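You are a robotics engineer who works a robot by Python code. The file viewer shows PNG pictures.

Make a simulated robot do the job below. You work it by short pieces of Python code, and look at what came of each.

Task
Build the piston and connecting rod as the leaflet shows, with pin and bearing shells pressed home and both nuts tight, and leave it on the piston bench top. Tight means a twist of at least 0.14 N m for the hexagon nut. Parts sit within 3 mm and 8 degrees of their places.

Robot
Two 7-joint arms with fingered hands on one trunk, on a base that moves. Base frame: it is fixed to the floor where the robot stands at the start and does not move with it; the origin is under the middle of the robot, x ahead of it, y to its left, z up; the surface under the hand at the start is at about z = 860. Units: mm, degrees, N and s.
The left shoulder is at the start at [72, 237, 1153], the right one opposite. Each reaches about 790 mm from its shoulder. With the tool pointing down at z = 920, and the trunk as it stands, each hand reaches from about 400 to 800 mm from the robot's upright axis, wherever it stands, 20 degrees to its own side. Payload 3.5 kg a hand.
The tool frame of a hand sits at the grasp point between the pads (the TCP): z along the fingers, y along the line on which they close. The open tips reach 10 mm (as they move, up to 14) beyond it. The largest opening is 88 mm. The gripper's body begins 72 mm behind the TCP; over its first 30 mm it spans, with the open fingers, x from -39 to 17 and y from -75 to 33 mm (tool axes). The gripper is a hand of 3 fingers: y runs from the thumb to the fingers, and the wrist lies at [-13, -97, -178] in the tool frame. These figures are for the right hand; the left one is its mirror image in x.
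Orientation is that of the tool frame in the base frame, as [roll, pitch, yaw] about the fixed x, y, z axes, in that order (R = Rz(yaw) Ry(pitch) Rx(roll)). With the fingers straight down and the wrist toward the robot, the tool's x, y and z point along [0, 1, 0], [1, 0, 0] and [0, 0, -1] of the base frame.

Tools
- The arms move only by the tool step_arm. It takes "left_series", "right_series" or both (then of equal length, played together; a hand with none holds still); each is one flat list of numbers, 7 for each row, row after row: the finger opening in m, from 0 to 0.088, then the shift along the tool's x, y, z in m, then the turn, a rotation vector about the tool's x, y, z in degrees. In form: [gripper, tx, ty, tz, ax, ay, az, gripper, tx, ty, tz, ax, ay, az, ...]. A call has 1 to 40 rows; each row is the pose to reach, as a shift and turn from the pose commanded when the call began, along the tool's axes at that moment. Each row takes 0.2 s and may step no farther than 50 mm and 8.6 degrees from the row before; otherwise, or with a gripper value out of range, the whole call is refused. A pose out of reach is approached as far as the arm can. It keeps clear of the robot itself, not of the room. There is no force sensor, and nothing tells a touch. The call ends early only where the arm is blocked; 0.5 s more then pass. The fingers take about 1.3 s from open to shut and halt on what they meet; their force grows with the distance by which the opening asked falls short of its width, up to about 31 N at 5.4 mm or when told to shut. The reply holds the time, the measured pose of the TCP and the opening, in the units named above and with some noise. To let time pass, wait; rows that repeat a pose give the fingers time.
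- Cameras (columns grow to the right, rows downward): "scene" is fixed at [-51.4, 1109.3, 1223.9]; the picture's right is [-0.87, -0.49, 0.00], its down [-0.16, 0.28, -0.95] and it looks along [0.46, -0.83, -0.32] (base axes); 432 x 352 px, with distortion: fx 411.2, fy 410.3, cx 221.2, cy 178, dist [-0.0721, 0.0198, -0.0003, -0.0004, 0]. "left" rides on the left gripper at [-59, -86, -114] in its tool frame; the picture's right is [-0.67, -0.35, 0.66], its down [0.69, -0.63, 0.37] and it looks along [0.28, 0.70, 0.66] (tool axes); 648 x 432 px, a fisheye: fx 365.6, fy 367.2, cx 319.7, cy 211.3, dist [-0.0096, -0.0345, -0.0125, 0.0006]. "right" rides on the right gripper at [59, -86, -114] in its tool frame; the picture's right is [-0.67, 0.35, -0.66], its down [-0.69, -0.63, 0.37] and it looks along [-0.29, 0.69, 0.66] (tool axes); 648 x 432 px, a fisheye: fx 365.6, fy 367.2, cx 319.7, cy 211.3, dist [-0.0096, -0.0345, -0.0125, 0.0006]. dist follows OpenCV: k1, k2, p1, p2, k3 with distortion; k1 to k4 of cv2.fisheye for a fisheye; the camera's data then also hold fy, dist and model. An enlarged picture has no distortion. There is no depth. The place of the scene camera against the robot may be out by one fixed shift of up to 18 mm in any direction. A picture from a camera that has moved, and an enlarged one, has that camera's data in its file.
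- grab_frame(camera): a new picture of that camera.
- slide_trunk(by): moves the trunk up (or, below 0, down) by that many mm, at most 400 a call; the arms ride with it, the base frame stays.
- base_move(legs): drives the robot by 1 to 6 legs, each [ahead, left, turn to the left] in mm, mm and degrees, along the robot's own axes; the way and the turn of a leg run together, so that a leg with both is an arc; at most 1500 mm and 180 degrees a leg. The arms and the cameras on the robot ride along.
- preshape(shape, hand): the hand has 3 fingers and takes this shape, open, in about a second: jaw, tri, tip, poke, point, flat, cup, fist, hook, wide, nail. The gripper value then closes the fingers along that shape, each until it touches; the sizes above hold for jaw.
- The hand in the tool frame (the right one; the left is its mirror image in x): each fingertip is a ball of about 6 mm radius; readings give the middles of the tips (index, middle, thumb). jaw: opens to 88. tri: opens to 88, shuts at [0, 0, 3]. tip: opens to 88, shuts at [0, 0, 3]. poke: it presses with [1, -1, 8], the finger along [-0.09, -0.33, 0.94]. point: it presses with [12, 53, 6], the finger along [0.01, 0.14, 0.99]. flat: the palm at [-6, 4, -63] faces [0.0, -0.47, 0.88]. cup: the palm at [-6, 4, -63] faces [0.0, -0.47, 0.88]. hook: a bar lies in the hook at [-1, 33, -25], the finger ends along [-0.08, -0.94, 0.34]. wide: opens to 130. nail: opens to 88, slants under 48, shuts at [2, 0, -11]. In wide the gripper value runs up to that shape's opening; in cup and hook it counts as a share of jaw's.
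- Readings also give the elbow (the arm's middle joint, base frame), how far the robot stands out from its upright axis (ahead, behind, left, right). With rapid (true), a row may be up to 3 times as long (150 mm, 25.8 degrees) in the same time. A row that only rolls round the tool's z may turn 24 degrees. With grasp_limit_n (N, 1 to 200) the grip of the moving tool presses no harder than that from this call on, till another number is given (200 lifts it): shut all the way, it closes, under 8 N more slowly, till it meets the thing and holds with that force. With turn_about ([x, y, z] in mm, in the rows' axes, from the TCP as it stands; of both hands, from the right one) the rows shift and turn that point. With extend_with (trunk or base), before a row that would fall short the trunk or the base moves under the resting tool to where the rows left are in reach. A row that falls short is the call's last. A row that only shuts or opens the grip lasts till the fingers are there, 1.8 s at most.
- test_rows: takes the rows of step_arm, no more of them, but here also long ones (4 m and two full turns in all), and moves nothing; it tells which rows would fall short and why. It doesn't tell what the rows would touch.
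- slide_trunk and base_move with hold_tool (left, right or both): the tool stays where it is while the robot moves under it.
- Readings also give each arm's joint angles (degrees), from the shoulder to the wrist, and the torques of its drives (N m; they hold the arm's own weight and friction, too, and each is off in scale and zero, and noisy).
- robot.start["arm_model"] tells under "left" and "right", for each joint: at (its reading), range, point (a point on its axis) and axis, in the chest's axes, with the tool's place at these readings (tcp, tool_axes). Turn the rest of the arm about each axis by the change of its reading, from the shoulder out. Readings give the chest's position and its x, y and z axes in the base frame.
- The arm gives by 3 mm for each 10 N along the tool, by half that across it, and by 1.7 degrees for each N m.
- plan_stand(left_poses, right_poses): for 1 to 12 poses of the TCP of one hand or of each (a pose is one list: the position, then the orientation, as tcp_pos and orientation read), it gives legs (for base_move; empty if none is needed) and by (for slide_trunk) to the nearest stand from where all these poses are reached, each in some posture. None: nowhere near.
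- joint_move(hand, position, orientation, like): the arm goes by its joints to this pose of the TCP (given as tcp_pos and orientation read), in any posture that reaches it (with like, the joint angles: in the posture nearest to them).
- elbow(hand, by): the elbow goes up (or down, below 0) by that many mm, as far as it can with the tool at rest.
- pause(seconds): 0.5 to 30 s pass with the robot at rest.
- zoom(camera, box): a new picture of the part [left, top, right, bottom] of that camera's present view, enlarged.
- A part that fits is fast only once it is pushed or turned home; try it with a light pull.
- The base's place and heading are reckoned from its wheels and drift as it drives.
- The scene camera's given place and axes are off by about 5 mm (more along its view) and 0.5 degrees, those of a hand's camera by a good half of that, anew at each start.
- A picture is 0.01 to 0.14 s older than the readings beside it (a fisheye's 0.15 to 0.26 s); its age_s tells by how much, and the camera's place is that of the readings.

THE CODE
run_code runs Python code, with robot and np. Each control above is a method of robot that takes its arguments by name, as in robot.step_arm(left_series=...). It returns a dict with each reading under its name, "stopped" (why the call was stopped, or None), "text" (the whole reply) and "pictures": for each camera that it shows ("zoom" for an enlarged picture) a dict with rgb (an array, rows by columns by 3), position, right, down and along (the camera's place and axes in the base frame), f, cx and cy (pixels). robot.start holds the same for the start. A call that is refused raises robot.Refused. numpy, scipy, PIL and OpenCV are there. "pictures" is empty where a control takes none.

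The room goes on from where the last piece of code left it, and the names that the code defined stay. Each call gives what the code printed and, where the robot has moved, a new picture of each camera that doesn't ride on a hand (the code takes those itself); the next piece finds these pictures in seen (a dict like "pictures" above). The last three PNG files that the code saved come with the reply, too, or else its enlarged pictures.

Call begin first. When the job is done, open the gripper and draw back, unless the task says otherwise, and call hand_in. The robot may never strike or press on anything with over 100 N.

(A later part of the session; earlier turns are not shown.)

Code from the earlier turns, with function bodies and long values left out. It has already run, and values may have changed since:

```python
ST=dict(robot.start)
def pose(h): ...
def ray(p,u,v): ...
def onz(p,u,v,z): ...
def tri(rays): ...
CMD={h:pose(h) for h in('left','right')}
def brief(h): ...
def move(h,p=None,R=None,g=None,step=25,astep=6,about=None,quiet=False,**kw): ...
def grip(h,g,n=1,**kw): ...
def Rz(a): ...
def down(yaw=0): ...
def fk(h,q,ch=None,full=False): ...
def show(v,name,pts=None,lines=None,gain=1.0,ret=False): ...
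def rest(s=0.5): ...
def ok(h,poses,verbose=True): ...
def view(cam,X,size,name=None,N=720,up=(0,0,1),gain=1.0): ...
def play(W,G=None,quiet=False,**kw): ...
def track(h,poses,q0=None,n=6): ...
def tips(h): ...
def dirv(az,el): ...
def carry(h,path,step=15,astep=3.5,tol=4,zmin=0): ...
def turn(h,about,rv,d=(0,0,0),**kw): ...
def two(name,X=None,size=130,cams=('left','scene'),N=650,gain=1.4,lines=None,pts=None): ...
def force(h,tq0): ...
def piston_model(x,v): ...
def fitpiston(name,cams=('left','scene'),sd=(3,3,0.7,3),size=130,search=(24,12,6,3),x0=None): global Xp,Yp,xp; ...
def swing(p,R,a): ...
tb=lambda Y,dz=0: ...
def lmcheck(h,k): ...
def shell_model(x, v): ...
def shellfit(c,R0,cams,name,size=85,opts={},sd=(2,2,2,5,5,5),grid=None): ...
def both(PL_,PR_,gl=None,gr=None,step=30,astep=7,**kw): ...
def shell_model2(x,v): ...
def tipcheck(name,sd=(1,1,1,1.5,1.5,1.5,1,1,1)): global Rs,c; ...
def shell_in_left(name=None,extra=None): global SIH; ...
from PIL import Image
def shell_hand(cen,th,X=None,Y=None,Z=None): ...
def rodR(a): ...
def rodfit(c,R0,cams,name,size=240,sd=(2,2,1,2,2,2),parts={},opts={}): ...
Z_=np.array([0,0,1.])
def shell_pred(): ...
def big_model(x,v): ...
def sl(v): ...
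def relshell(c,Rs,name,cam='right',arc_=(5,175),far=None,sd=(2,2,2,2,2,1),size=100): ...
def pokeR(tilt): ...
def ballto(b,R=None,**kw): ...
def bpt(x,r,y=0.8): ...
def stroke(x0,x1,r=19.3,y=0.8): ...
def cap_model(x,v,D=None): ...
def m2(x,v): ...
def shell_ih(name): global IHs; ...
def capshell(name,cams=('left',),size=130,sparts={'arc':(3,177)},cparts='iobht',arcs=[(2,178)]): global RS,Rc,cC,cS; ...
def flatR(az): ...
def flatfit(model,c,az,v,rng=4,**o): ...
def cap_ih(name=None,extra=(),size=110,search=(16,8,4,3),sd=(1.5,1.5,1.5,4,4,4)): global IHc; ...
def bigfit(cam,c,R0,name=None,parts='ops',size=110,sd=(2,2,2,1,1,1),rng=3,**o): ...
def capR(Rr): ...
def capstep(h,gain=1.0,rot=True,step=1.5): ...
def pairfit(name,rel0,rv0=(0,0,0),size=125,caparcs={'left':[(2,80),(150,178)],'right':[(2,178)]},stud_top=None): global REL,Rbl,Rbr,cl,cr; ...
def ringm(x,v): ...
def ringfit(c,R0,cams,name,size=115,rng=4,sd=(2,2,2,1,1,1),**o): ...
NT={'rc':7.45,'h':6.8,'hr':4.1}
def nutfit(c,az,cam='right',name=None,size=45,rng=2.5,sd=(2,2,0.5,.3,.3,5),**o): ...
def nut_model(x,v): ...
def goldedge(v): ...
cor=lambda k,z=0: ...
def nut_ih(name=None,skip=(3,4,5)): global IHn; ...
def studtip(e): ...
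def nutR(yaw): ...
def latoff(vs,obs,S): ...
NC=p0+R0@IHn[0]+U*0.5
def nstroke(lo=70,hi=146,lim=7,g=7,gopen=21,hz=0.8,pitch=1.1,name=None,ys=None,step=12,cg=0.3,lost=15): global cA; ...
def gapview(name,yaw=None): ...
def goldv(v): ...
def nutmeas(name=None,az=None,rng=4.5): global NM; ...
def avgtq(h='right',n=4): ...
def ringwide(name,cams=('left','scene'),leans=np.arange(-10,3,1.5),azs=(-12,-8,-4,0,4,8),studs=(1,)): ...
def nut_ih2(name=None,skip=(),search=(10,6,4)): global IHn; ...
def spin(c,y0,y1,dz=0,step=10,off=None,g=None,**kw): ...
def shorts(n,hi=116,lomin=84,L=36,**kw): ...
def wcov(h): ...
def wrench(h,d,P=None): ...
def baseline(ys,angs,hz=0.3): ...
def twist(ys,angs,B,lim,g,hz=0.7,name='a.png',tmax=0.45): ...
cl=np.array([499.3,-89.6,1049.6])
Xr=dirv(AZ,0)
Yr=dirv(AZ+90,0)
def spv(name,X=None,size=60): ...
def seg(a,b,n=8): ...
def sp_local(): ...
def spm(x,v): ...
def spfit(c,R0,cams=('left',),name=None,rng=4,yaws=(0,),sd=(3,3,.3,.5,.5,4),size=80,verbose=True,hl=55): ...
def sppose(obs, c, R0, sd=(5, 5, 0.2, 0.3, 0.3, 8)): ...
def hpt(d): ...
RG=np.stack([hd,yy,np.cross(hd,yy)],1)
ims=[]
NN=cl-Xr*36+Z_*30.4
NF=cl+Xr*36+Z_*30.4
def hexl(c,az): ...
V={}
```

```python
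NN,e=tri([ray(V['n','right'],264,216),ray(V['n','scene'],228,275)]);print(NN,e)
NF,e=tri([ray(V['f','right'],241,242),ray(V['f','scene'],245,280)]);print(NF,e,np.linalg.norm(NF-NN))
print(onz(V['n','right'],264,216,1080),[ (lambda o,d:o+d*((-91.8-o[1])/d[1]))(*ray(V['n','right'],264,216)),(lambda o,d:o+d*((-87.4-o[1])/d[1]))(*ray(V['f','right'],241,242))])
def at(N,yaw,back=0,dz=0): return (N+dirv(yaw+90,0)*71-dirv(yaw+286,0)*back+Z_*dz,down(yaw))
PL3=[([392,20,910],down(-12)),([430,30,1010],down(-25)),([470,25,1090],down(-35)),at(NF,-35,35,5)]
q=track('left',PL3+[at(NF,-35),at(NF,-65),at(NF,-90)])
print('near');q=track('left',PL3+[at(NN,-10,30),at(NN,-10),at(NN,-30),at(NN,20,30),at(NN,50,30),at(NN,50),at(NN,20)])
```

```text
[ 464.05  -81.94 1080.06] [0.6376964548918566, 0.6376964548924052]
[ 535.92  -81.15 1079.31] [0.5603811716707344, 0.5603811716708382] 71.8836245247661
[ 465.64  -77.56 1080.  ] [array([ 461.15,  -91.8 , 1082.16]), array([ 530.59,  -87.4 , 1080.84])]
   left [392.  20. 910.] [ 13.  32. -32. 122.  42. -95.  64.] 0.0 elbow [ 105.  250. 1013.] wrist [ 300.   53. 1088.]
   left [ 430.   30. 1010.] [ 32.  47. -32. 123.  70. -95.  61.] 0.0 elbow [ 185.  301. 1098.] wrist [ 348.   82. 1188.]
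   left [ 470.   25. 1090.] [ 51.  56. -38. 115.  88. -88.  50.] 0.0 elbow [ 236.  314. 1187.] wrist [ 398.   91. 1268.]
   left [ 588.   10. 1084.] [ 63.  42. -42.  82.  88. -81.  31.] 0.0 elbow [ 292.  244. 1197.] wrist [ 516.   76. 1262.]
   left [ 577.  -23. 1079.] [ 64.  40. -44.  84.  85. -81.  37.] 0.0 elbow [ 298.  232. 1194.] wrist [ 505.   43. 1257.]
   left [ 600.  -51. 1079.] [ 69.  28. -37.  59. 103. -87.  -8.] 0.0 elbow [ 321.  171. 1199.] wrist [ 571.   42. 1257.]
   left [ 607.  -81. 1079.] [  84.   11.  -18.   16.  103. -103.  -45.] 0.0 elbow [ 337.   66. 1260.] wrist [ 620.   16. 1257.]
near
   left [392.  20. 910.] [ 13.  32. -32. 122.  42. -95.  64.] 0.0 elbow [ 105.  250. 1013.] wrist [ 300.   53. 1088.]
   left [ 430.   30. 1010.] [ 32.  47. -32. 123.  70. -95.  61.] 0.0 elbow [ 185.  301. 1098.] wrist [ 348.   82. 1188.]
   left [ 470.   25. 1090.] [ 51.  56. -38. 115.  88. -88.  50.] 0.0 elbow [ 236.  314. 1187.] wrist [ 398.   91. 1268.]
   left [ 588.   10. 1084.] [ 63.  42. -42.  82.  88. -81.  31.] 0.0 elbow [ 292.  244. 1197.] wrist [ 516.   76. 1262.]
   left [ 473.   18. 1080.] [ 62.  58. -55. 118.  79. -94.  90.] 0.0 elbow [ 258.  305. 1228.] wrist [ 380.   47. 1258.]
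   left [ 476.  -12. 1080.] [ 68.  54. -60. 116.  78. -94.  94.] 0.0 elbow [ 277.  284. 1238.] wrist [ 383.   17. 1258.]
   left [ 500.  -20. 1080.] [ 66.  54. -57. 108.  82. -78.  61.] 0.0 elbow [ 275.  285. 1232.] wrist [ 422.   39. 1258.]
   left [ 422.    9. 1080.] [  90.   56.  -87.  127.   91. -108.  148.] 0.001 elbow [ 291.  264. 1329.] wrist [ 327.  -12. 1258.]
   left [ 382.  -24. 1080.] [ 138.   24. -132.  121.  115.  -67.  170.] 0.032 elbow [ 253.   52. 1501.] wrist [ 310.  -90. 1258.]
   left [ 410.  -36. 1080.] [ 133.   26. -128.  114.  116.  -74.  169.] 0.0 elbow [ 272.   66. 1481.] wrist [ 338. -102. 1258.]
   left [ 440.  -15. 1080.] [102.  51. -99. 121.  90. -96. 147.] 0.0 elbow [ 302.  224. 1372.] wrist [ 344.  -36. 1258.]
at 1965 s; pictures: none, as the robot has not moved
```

```python
NN=np.array([462.5,-88,1080.5]);NF=np.array([534.3,-85,1080.])
PL3=[(CMD['left'][0]+[0,10,15],RG),([392,20,915],down(-12)),([430,30,1010],down(-25)),([470,25,1090],down(-35)),at(NF,-35,35,3)]
if ok('left',PL3): print(carry('left',PL3,step=18,astep=3.5,tol=3.5))
rest(0.5)
t,R=pose('left');SNg=t+R@np.array([-70,0,0.]);print(SNg)
X=(SNg+NF)/2
v1=view('left',X,80,None,N=700,up=dirv(250,0));v2=view('right',X,80,None,N=700);v3=view('scene',X,80,None,N=700)
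Image.fromarray(np.hstack([show(v,None,gain=1.3,ret=True) for v in(v1,v2)])).save('a.png');show(v3,'b.png',gain=1.3)
```

```text
left: [389.6, -52.6, 897.1] [-179.5, 3.7, 82.6] open 10.7 q [14.4, 18.4, -37.5, 116.9, 33.2, -99.9, 71.5] (array([-0. , -0.2,  0.5]), array([ 0.1,  0.5, -0.2])) [108.1, 185.7, 988.8]
left: [392.1, 19.8, 916.0] [180.0, 0.1, 78.0] open 10.7 q [12.4, 29.5, -30.6, 123.3, 42.6, -98.0, 62.9] (array([ 0.1, -0.2,  1. ]), array([-0.1,  0. , -0. ])) [101.3, 245.0, 1010.3]
left: [431.6, 30.0, 1011.4] [-179.9, 0.0, 64.9] open 10.7 q [26.8, 36.6, -22.9, 123.4, 70.1, -106.0, 56.7] (array([1.6, 0. , 1.4]), array([ 0. ,  0.1, -0.1])) [174.9, 270.8, 1058.2]
left: [471.3, 25.6, 1090.4] [-179.8, 0.3, 54.9] open 9.1 q [41.8, 39.4, -19.8, 114.7, 88.9, -110.3, 50.7] (array([1.3, 0.6, 0.4]), array([-0.1,  0.3, -0.1])) [234.1, 267.9, 1109.8]
left: [587.4, 5.9, 1082.1] [-179.8, 0.4, 54.7] open 9.1 q [54.8, 28.7, -20.8, 82.5, 79.5, -99.7, 30.4] (array([ 1. , -0.4, -0.9]), array([-0.2,  0.4, -0.3])) [286.1, 202.1, 1136.0]
True
[ 546.95  -51.37 1082.44]
at 1973 s; pictures: scene, a.png, b.png
```

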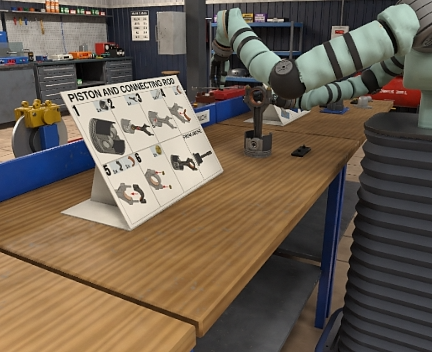

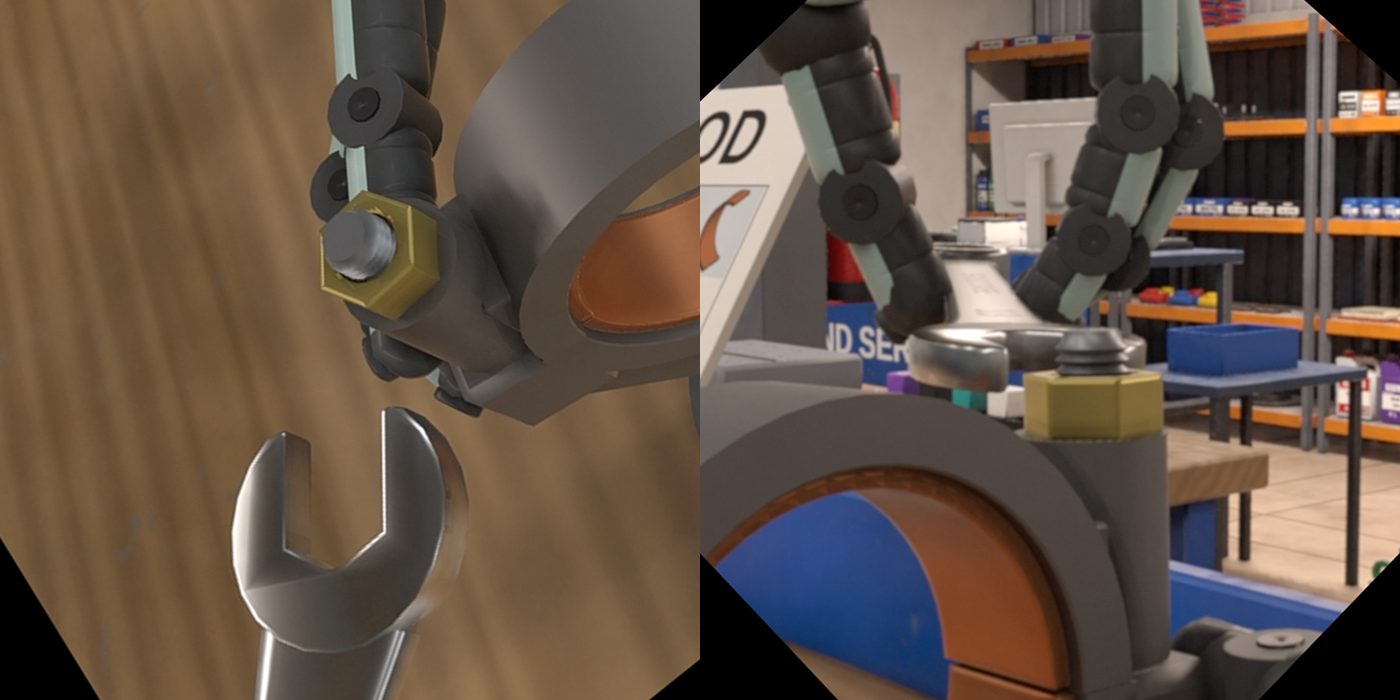

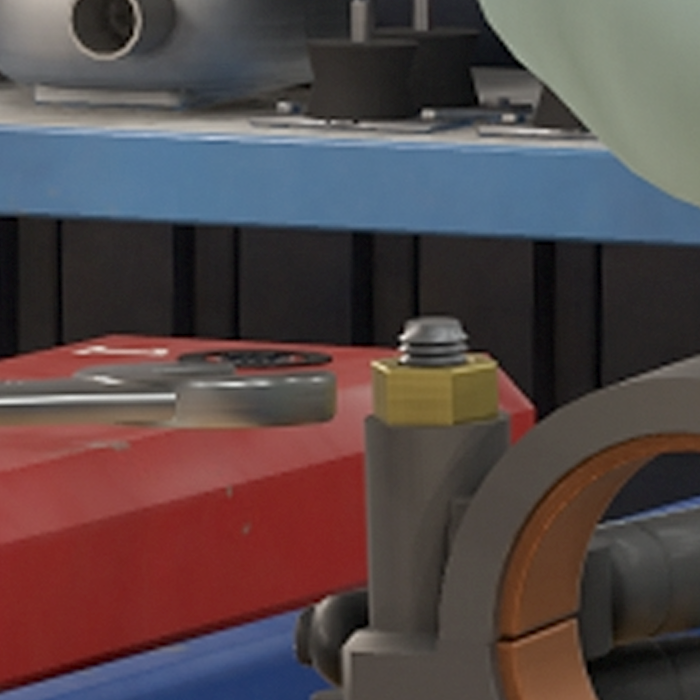

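```python
def anchor(v,uv,N):
    o,d=ray(v,*uv);w=dict(v);w['position']=o+(N-(o+d*((N-o)@d)));return w
def hexaz(v,uvs,z):
    P=np.array([onz(v,*u,z) for u in uvs]);c=P.mean(0);a=np.arctan2(P[:,1]-c[1],P[:,0]-c[0]);return np.degrees(np.angle(np.exp(6j*a).mean())/6)%60,c
print(tri([ray(v1,365,249.5),ray(v2,394,373)]),tri([ray(v1,365,249.5),ray(v3,435,363)]))
NF=tri([ray(v1,365,249.5),ray(v2,394,373)])[0]
w1,w2,w3=anchor(v1,(365,249.5),NF),anchor(v2,(394,373),NF),anchor(v3,(435,363),NF)
print(hexaz(w1,[(364,193),(409,208),(411,270),(366,308),(321,288),(321,230)],NF[2]))
SN,SR=sppose([(w1,[(285,548),(286,433),(385,532),(384,409),(333,570)]),(w2,[None,None,None,(306,349),None]),(w3,[None,None,None,(333,375),None])],SNg,Rz(251),sd=(8,8,8,5,5,8))
t,R=CMD['left'];TN,TR=R.T@(SN-t),R.T@SR;print(TN,'rel',SR.T@(NF-SN))
```

```text
(array([ 535.93,  -80.45, 1079.53]), [0.7323109183923675, 0.7323109183924971]) (array([ 535.65,  -80.35, 1078.72]), [0.03821082114927518, 0.038210821149059986])
(np.float64(9.489421722344527), array([ 535.95,  -80.51, 1079.53]))
N [ 549.66  -53.02 1080.59] jaw az 251.7 normal [ 0.01 -0.06  1.  ] rms 0.25
[-69.63   3.88   2.41] rel [30.37 -4.42  0.58]
at 1973 s; pictures: none, as the robot has not moved
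```

```python
print(brief('right'),tips('right'))
c=np.array([500,-84,1045.])
vs=two('a.png',c,150,cams=('right','scene'),N=700,gain=1.5,pts=tips('right'))
vs=two('b.png',c,150,cams=('left',),N=800,gain=1.5,pts=tips('right'))
vs=fitpiston('c.png',cams=('right','scene'))
```

```text
right: [498.9, -91.9, 1040.1] [126.9, -89.7, 146.4] open 87.3 q [40.7, 34.4, -57.7, 89.4, 38.0, 7.7, 98.7] [[ 548.21  -87.54 1045.8 ]
 [ 546.2   -84.69 1031.69]
 [ 450.06  -92.61 1039.89]]
fit [498.68 -89.82 900.31  91.67] inl 0.62
at 1973 s; pictures: a.png, b.png, c.png
```

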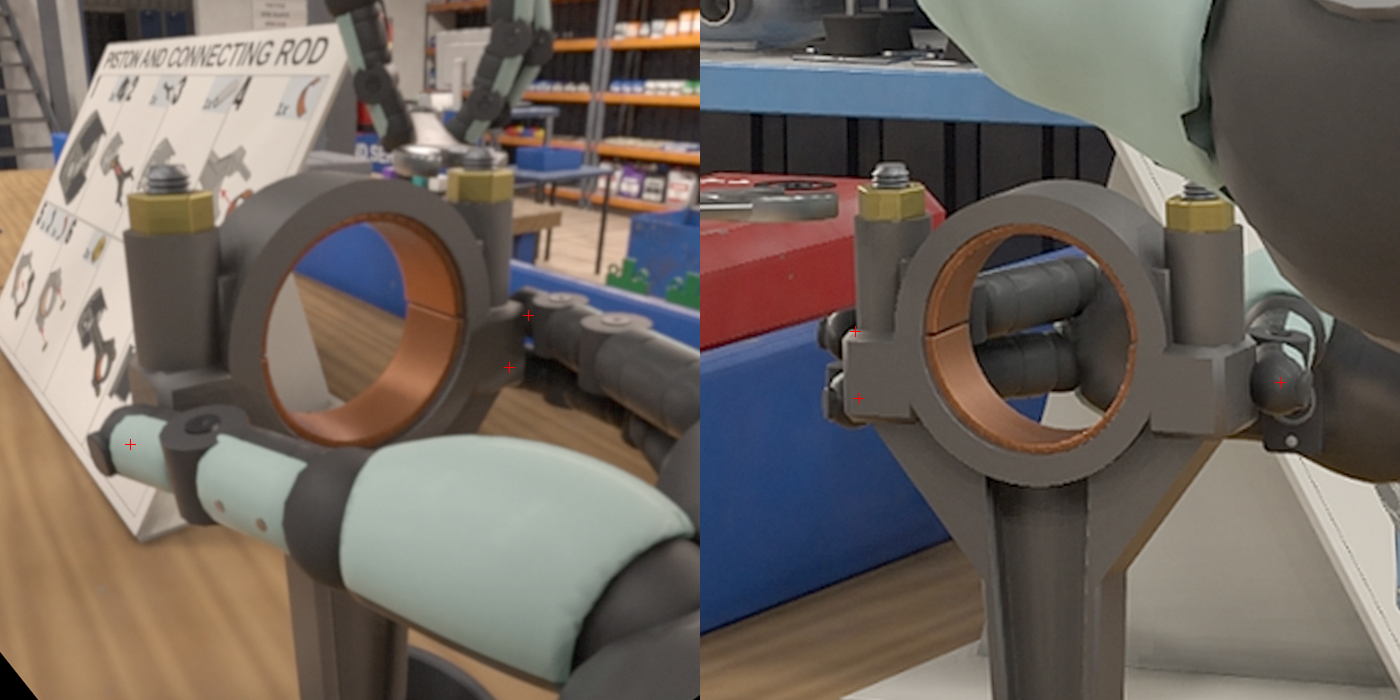

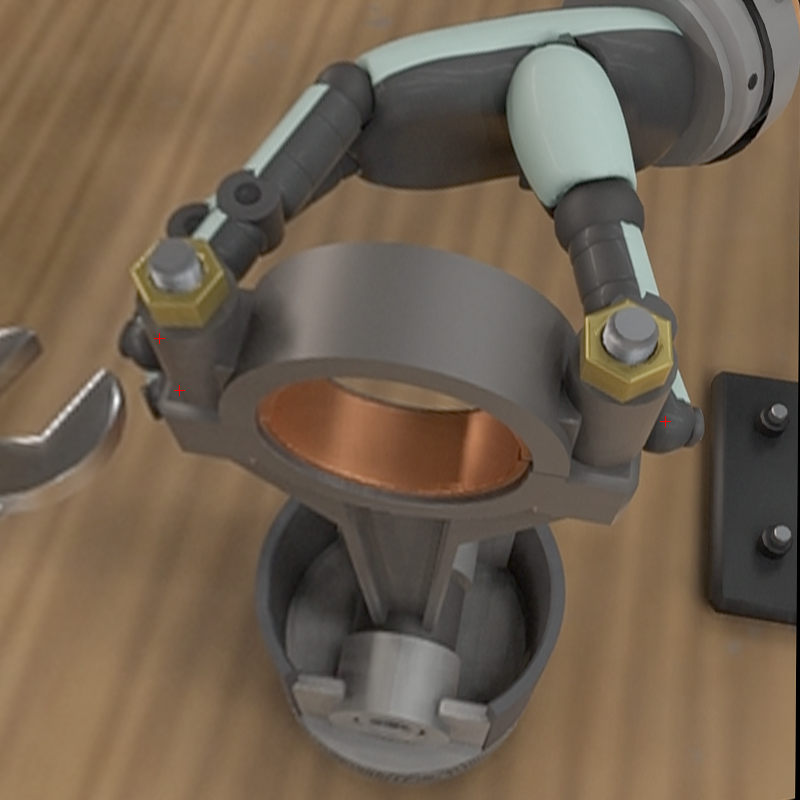

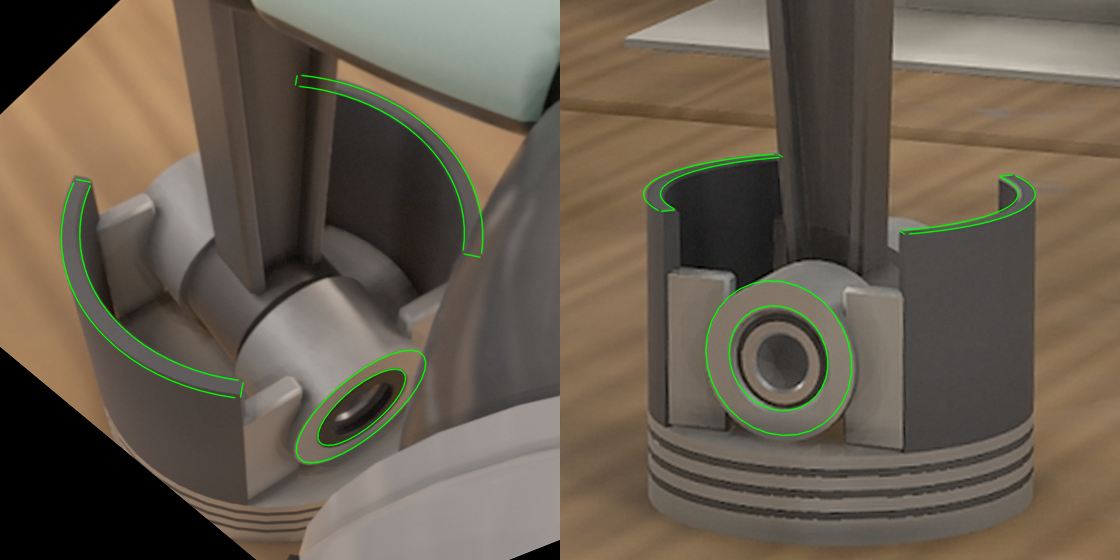

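```python
p0,R0=CMD['right']
W=[(p0,R0),(p0+Yr*2,R0),(p0+Yr*4.5,R0),(p0+Yr*7,R0),(p0+Yr*9,R0)]
play({'right':W},{'right':[0.094]*5});
vs=two('a.png',c,150,cams=('left','scene'),N=700,gain=1.5,pts=tips('right'));print(tips('right'))
```

```text
right: [499.3, -82.8, 1040.2] [126.9, -89.7, 146.3] open 94.8 q [40.4, 32.6, -56.9, 88.9, 37.9, 6.5, 98.1] err (array([ 0.5, -1.7,  0.9]), array([-0.2, -0.3, -0.3]))
[[ 550.22  -78.53 1045.41]
 [ 550.89  -77.04 1032.01]
 [ 446.49  -85.85 1040.28]]
at 1976 s; pictures: scene, a.png
```

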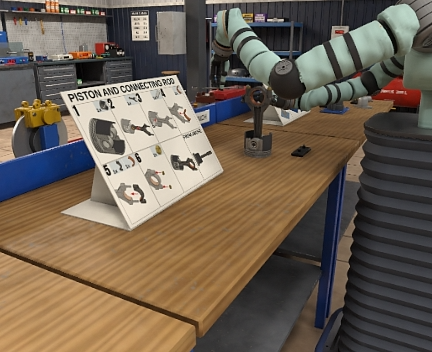

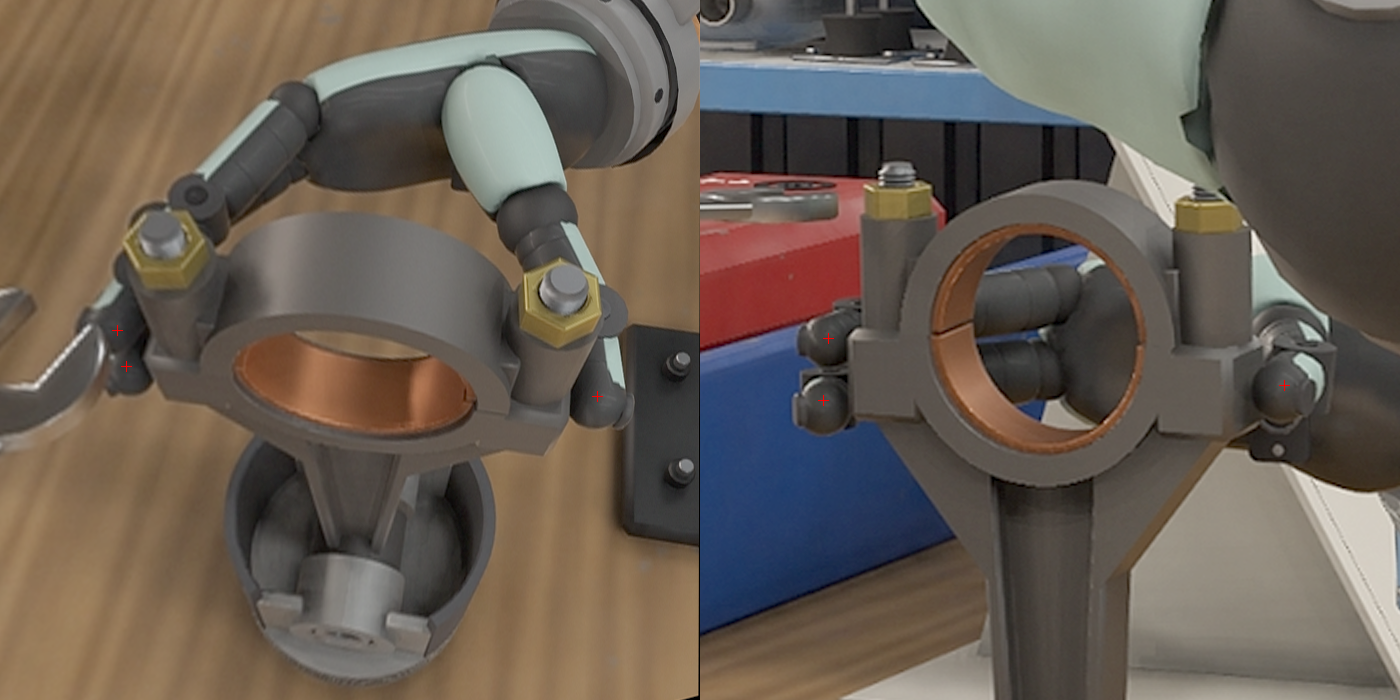

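```python
turn('right',CMD['right'][0],[0,0,-2.2],d=[0,-0.5,0],quiet=True)
grip('right',70,n=2,grasp_limit_n=15);rest(0.5);print(tips('right'))
vs=two('a.png',c,150,cams=('left','scene'),N=700,gain=1.5,pts=tips('right'))
X=(SN+NF)/2
v1=view('left',X,80,None,N=700,up=dirv(250,0));v2=view('right',X,80,None,N=700);v3=view('scene',X,80,None,N=700)
Image.fromarray(np.hstack([show(v,None,gain=1.3,ret=True) for v in(v1,v2)])).save('b.png');show(v3,'c.png',gain=1.3)
```

```text
right: [498.7, -83.3, 1039.1] [141.6, -89.7, 129.5] open 80.9 q [37.1, 30.8, -52.8, 90.4, 37.7, 2.7, 96.6] err (array([-0.1, -1.7, -0.2]), array([-0.2, -0.2, -0.2]))
[[ 550.34  -81.51 1044.56]
 [ 547.56  -78.59 1028.85]
 [ 449.89  -83.62 1039.85]]
at 1978 s; pictures: scene, a.png, b.png, c.png
```

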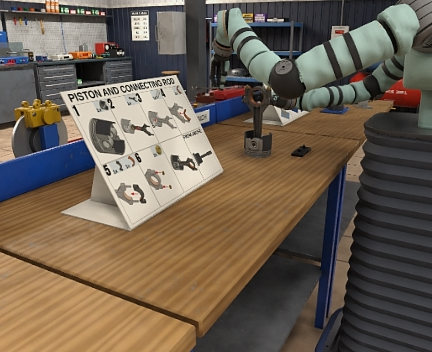

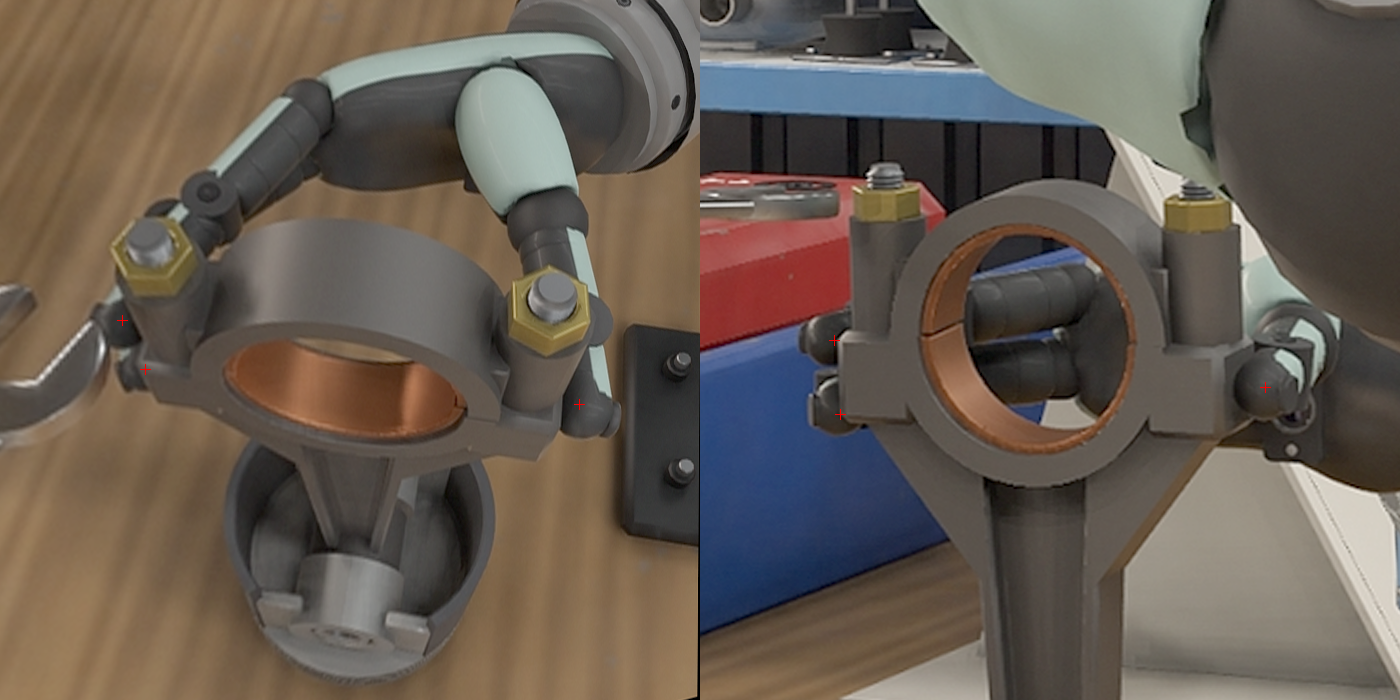

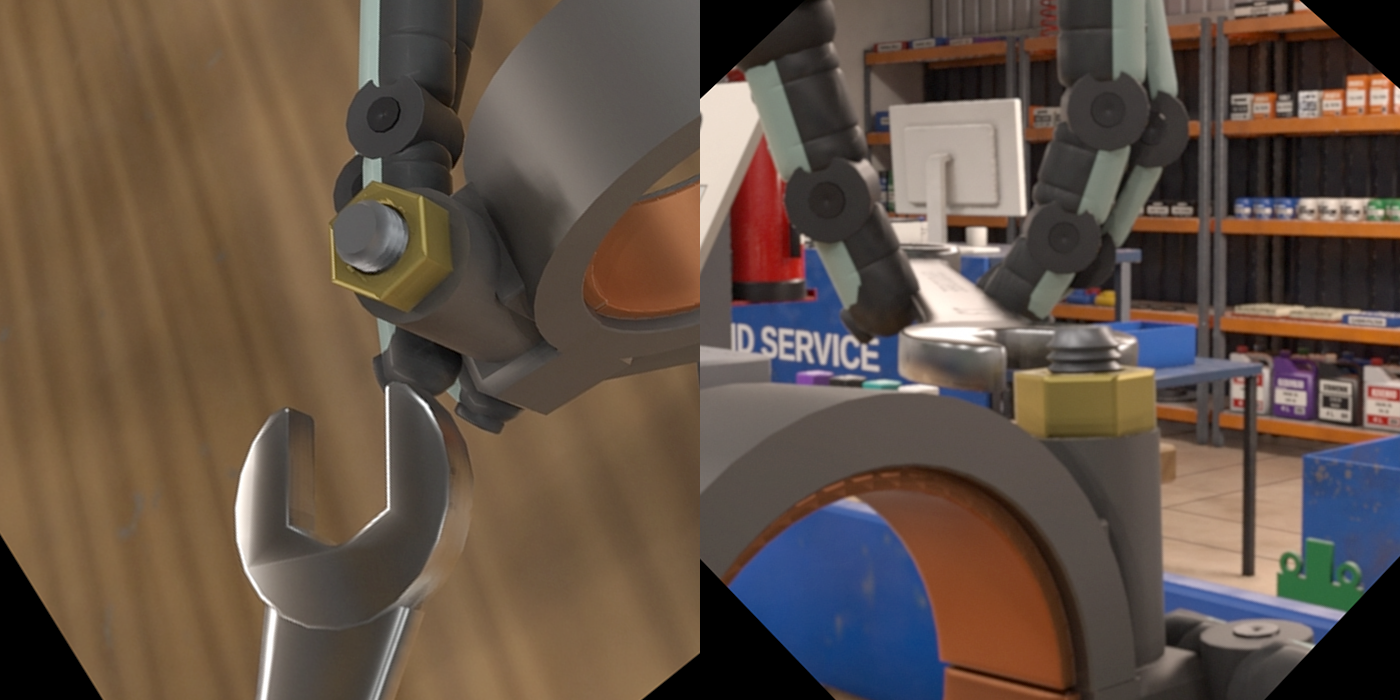

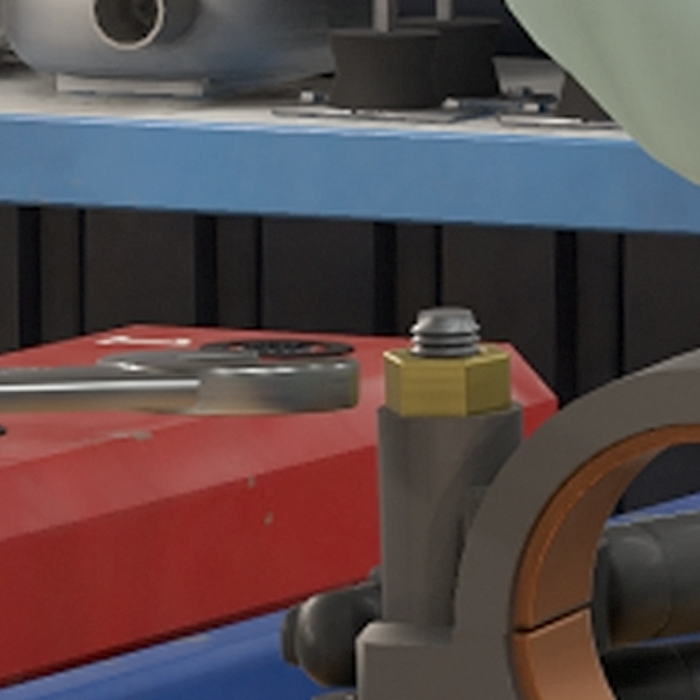

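```python
def solve(hexuv,n2,n3,s1,s2=None,s3=None,sd=(8,8,8,3,3,8)):
    global NC,SN,SR,NAZ,TN,TR
    n1=np.mean(hexuv,0);NC,e=tri([ray(v1,*n1),ray(v2,*n2)]+([ray(v3,*n3)] if n3 is not None else []))
    w1=anchor(v1,n1,NC);obs=[(w1,s1)]
    if s2 is not None: obs.append((anchor(v2,n2,NC),s2))
    if s3 is not None: obs.append((anchor(v3,n3,NC),s3))
    NAZ=hexaz(w1,hexuv,NC[2])[0];t,R=CMD['left']
    SN,SR=sppose(obs,t+R@TN,R@TR,sd=sd);TN=R.T@(SN-t);TR=R.T@SR
    print('nut',NC,np.round(e,1),'az',round(NAZ,1),'nut in spanner frame',Rz(jaz()).T@(NC-SN))
def jaz(): R=CMD['left'][1]@TR;return np.degrees(np.arctan2(R[1,0],R[0,0]))%360
def spgo(N,az,back=0,dz=0,side=0,step=4,astep=2,quiet=True):
    R=Rz((az-jaz()+180)%360-180)@CMD['left'][1];p=N-dirv(az,0)*back+dirv(az+90,0)*side+Z_*dz-R@TN
    return move('left',p,R,step=step,astep=astep,about=TN,quiet=quiet)
def look3(X,size=56,az=None,names=('a.png','b.png')):
    global v1,v2,v3
    v1=view('left',X,size,None,N=700,up=dirv(jaz() if az is None else az,0));v2=view('right',X,size,None,N=700);v3=view('scene',X,size,None,N=700)
    Image.fromarray(np.hstack([show(v,None,gain=1.3,ret=True) for v in(v1,v2)])).save(names[0]);show(v3,names[1],gain=1.3)
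solve([(375,183),(420,198),(422,260),(377,298),(332,278),(332,220)],(384,369),(446,352),[(288,525),(288,409),(388,508),(387,385),(336,546)],[None,None,None,(303,348),None],[None,None,None,(356,364),None])
spgo(NC,NAZ+240,back=18,dz=0.3);rest(0.5)
look3(NC-dirv(jaz(),0)*9-Z_*2)
```

```text
N [ 550.1   -53.5  1080.12] jaw az 252.1 normal [-0.01 -0.07  1.  ] rms 0.42
nut [ 536.1   -78.58 1078.97] [0.7 0.6 0.2] az 9.6 nut in spanner frame [28.17 -5.6  -1.15]
at 1980 s; pictures: scene, a.png, b.png
```

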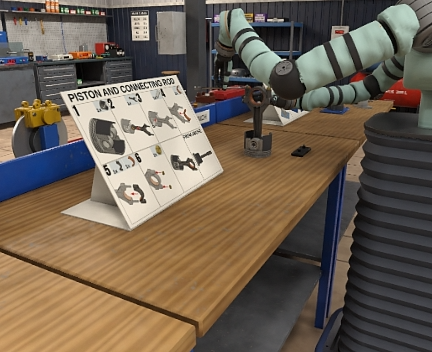

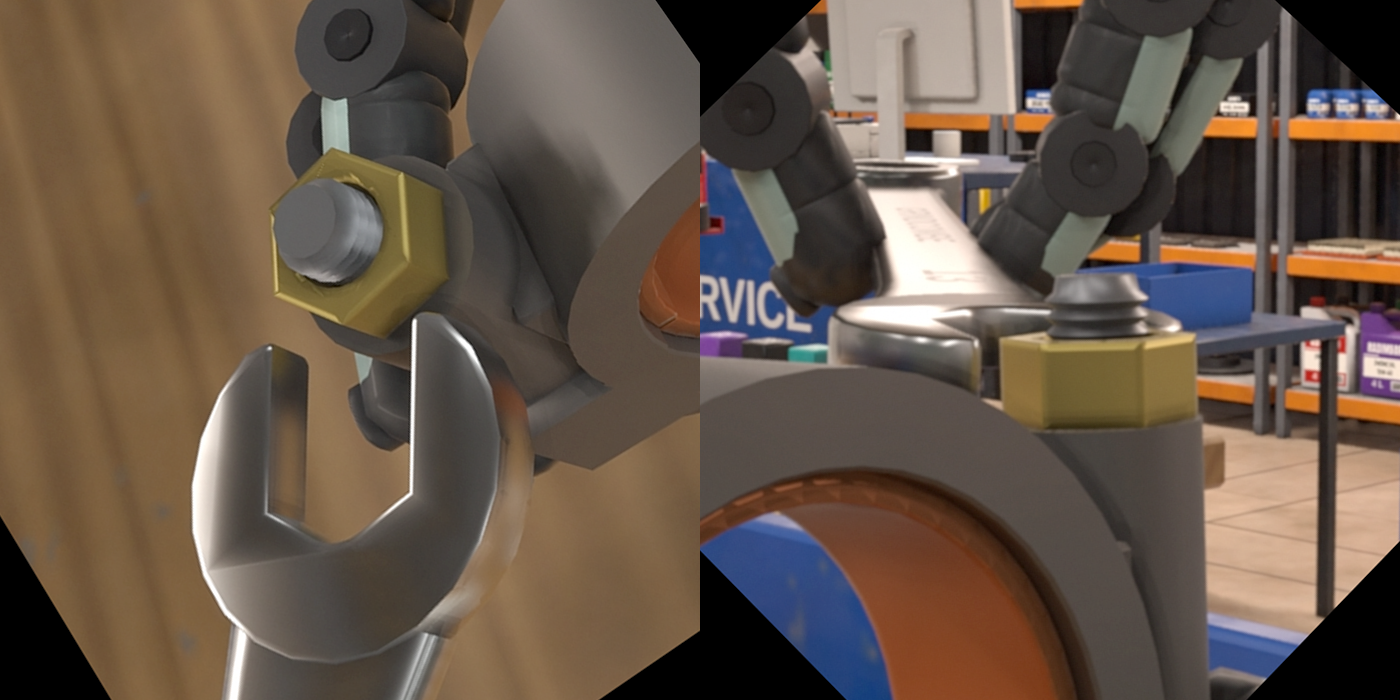

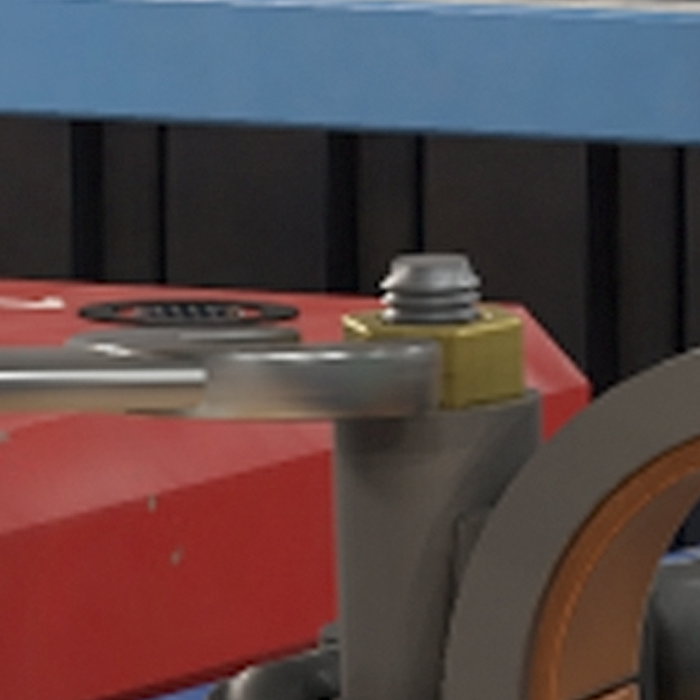

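```python
A0=jaz();spgo(NC,A0,back=16,dz=1.1,side=0.2);tqL,_2=avgtq('left',2)
for b in (11,6,1):
    spgo(NC,A0,back=b,dz=1.1,side=0.2,step=2);rest(0.5);print(b,force('left',tqL),ST['left_opening'])
look3(NC-dirv(jaz(),0)*3-Z_*2)
```

```text
11 [-0.2   0.01 -0.42] 9.1
6 [-0.46 -0.59  0.01] 9.0
1 [-0.21 -0.73 -0.03] 9.0
at 1986 s; pictures: scene, a.png, b.png
```

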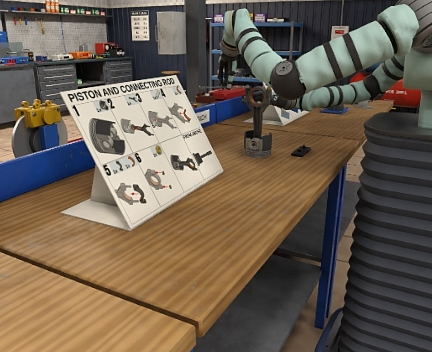

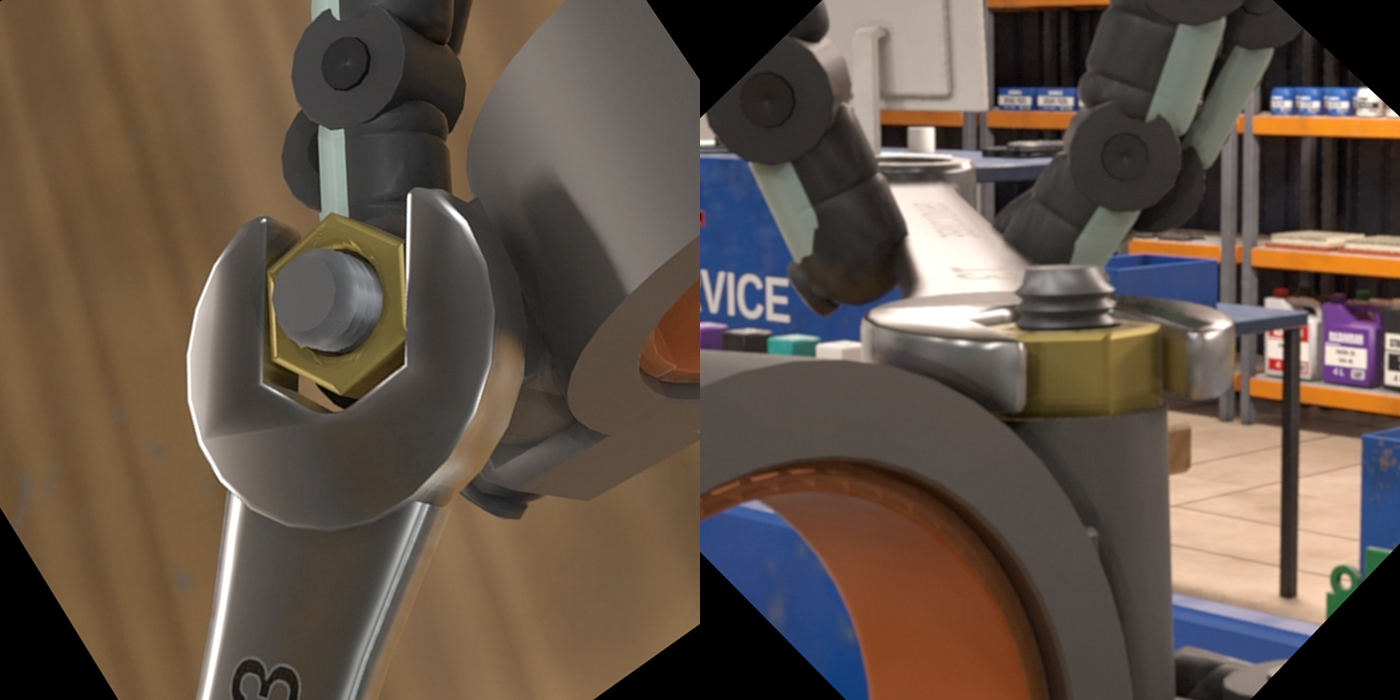

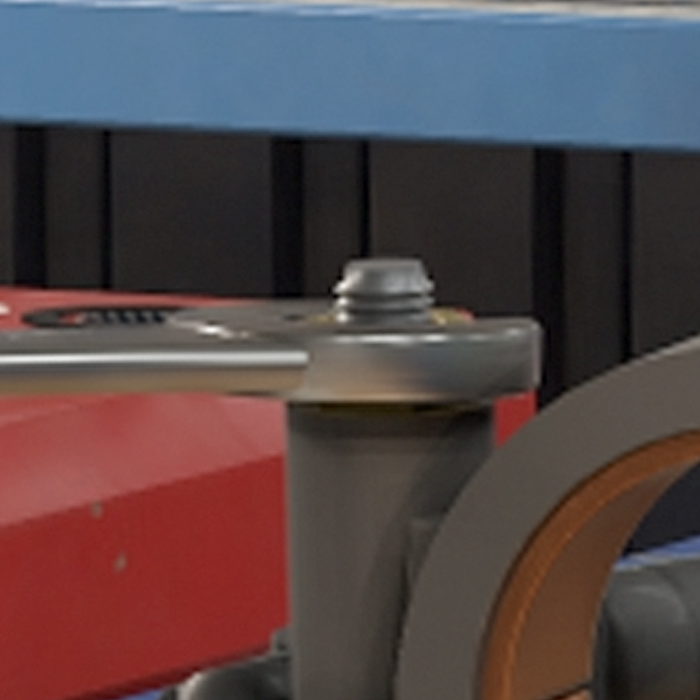

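```python
def tq2(n=2):
    L=[];R=[]
    for k in range(n): rest(0.5);L.append(ST['left_joint torques']);R.append(ST['right_joint torques'])
    return np.mean(L,0),np.mean(R,0)
def lever(d):
    # force at the left TCP -> moment about the nut
    ST['_']=0;q=ST['left_joint angles'];P,RR,pts,axs=fk('left',q,None,True);J=np.cross(axs,P-pts)/1000;w=np.array([1,1,1,1,3,3,3.])
    F=np.linalg.lstsq(J*w[:,None],d*w,rcond=None)[0];return F,np.cross((P-NC)/1000,F)[2]
def rep(tag,n=2):
    a,b=tq2(n);wl=wrench('left',a-TL0,NC);wr=wrench('right',b-TR0,NC);F,m=lever(a-TL0)
    print(tag,'L F',np.round(wl[:3],1),'Mz',round(wl[5],2),'(lever',round(m,2),') | R F',np.round(wr[:3],1),'Mz',round(wr[5],2),'open',ST['left_opening'],ST['right_opening']);return a,b
spgo(NC,A0,back=0.3,dz=0.7,side=0.2,step=2);TL0,TR0=tq2(4)
for a in (5,10,15):
    spgo(NC,A0-a,back=0.3,dz=0.7,side=0.2,step=3,astep=2);rep(a)
look3(NC-dirv(jaz(),0)*3-Z_*2)
```

```text
5 L F [-0.  -0.6  0.4] Mz -0.06 (lever 0.02 ) | R F [-0.2 -0.2  0.6] Mz 0.14 open 8.9 83.1
10 L F [-1.8 -0.1  0.3] Mz 0.18 (lever 0.03 ) | R F [-0.1 -0.7  0.2] Mz 0.49 open 8.9 83.2
15 L F [-0.4 -0.6  1.1] Mz -0.14 (lever 0.07 ) | R F [ 1.1 -0.4  0.2] Mz 0.72 open 9.9 83.2
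at 1994 s; pictures: scene, a.png, b.png
```

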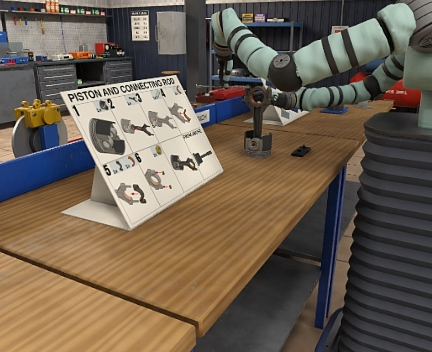

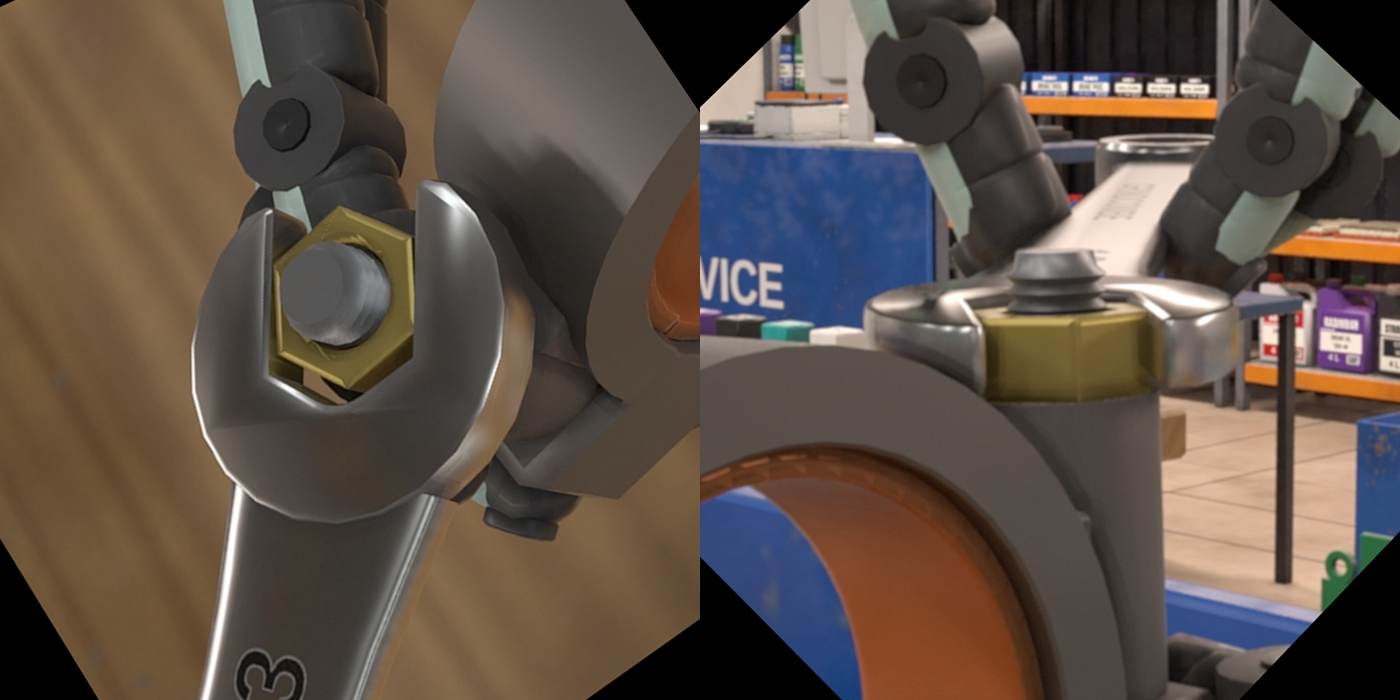

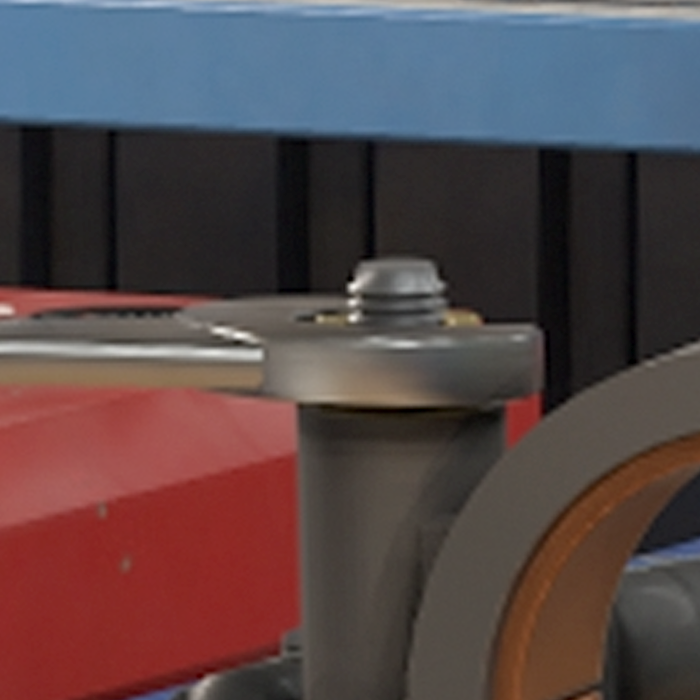

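```python
def fonly(h,d):
    q=ST[h+'_joint angles'];P,RR,pts,axs=fk(h,q,None,True);J=np.cross(axs,P-pts)/1000;w=np.array([1,1,1,1,3,3,3.])
    return np.linalg.lstsq(J*w[:,None],d*w,rcond=None)[0]
def rep(tag,n=2):
    a,b=tq2(n);F,m=lever(a-TL0);tdir=dirv(jaz()-196-90,0);Fr=fonly('right',b-TR0)
    print(tag,'L F',np.round(F,1),'tang',round(F@tdir,1),'M',round(m,2),'| R F',np.round(Fr,1),'tang',round(Fr@tdir,1),'open',ST['left_opening'],ST['right_opening'],np.round(a-TL0,2));return a,b
for a in (20,25,30):
    spgo(NC,A0-a,back=0.3,dz=0.7,side=0.2,step=3,astep=2);rep(a)
look3(NC-dirv(jaz(),0)*3-Z_*2)
```

```text
20 L F [0.1 0.8 1.5] tang -0.6 M 0.04 | R F [-2.5 -0.2 -0.2] tang -1.2 open 10.0 83.4 [ 0.97  0.94 -0.36  0.33 -0.05  0.07  0.02]
25 L F [-2.2 -0.1  1.9] tang -1.0 M 0.07 | R F [-0.9 -0.1  0.3] tang -0.3 open 10.0 83.0 [ 1.16 -0.08 -0.77  0.68  0.38  0.04  0.06]
30 L F [-0.9  0.5  2.1] tang -0.8 M 0.06 | R F [-1.8 -0.   0.2] tang -0.7 open 9.9 83.4 [ 1.39  0.57 -0.61  0.38  0.18  0.05 -0.02]
at 2000 s; pictures: scene, a.png, b.png
```

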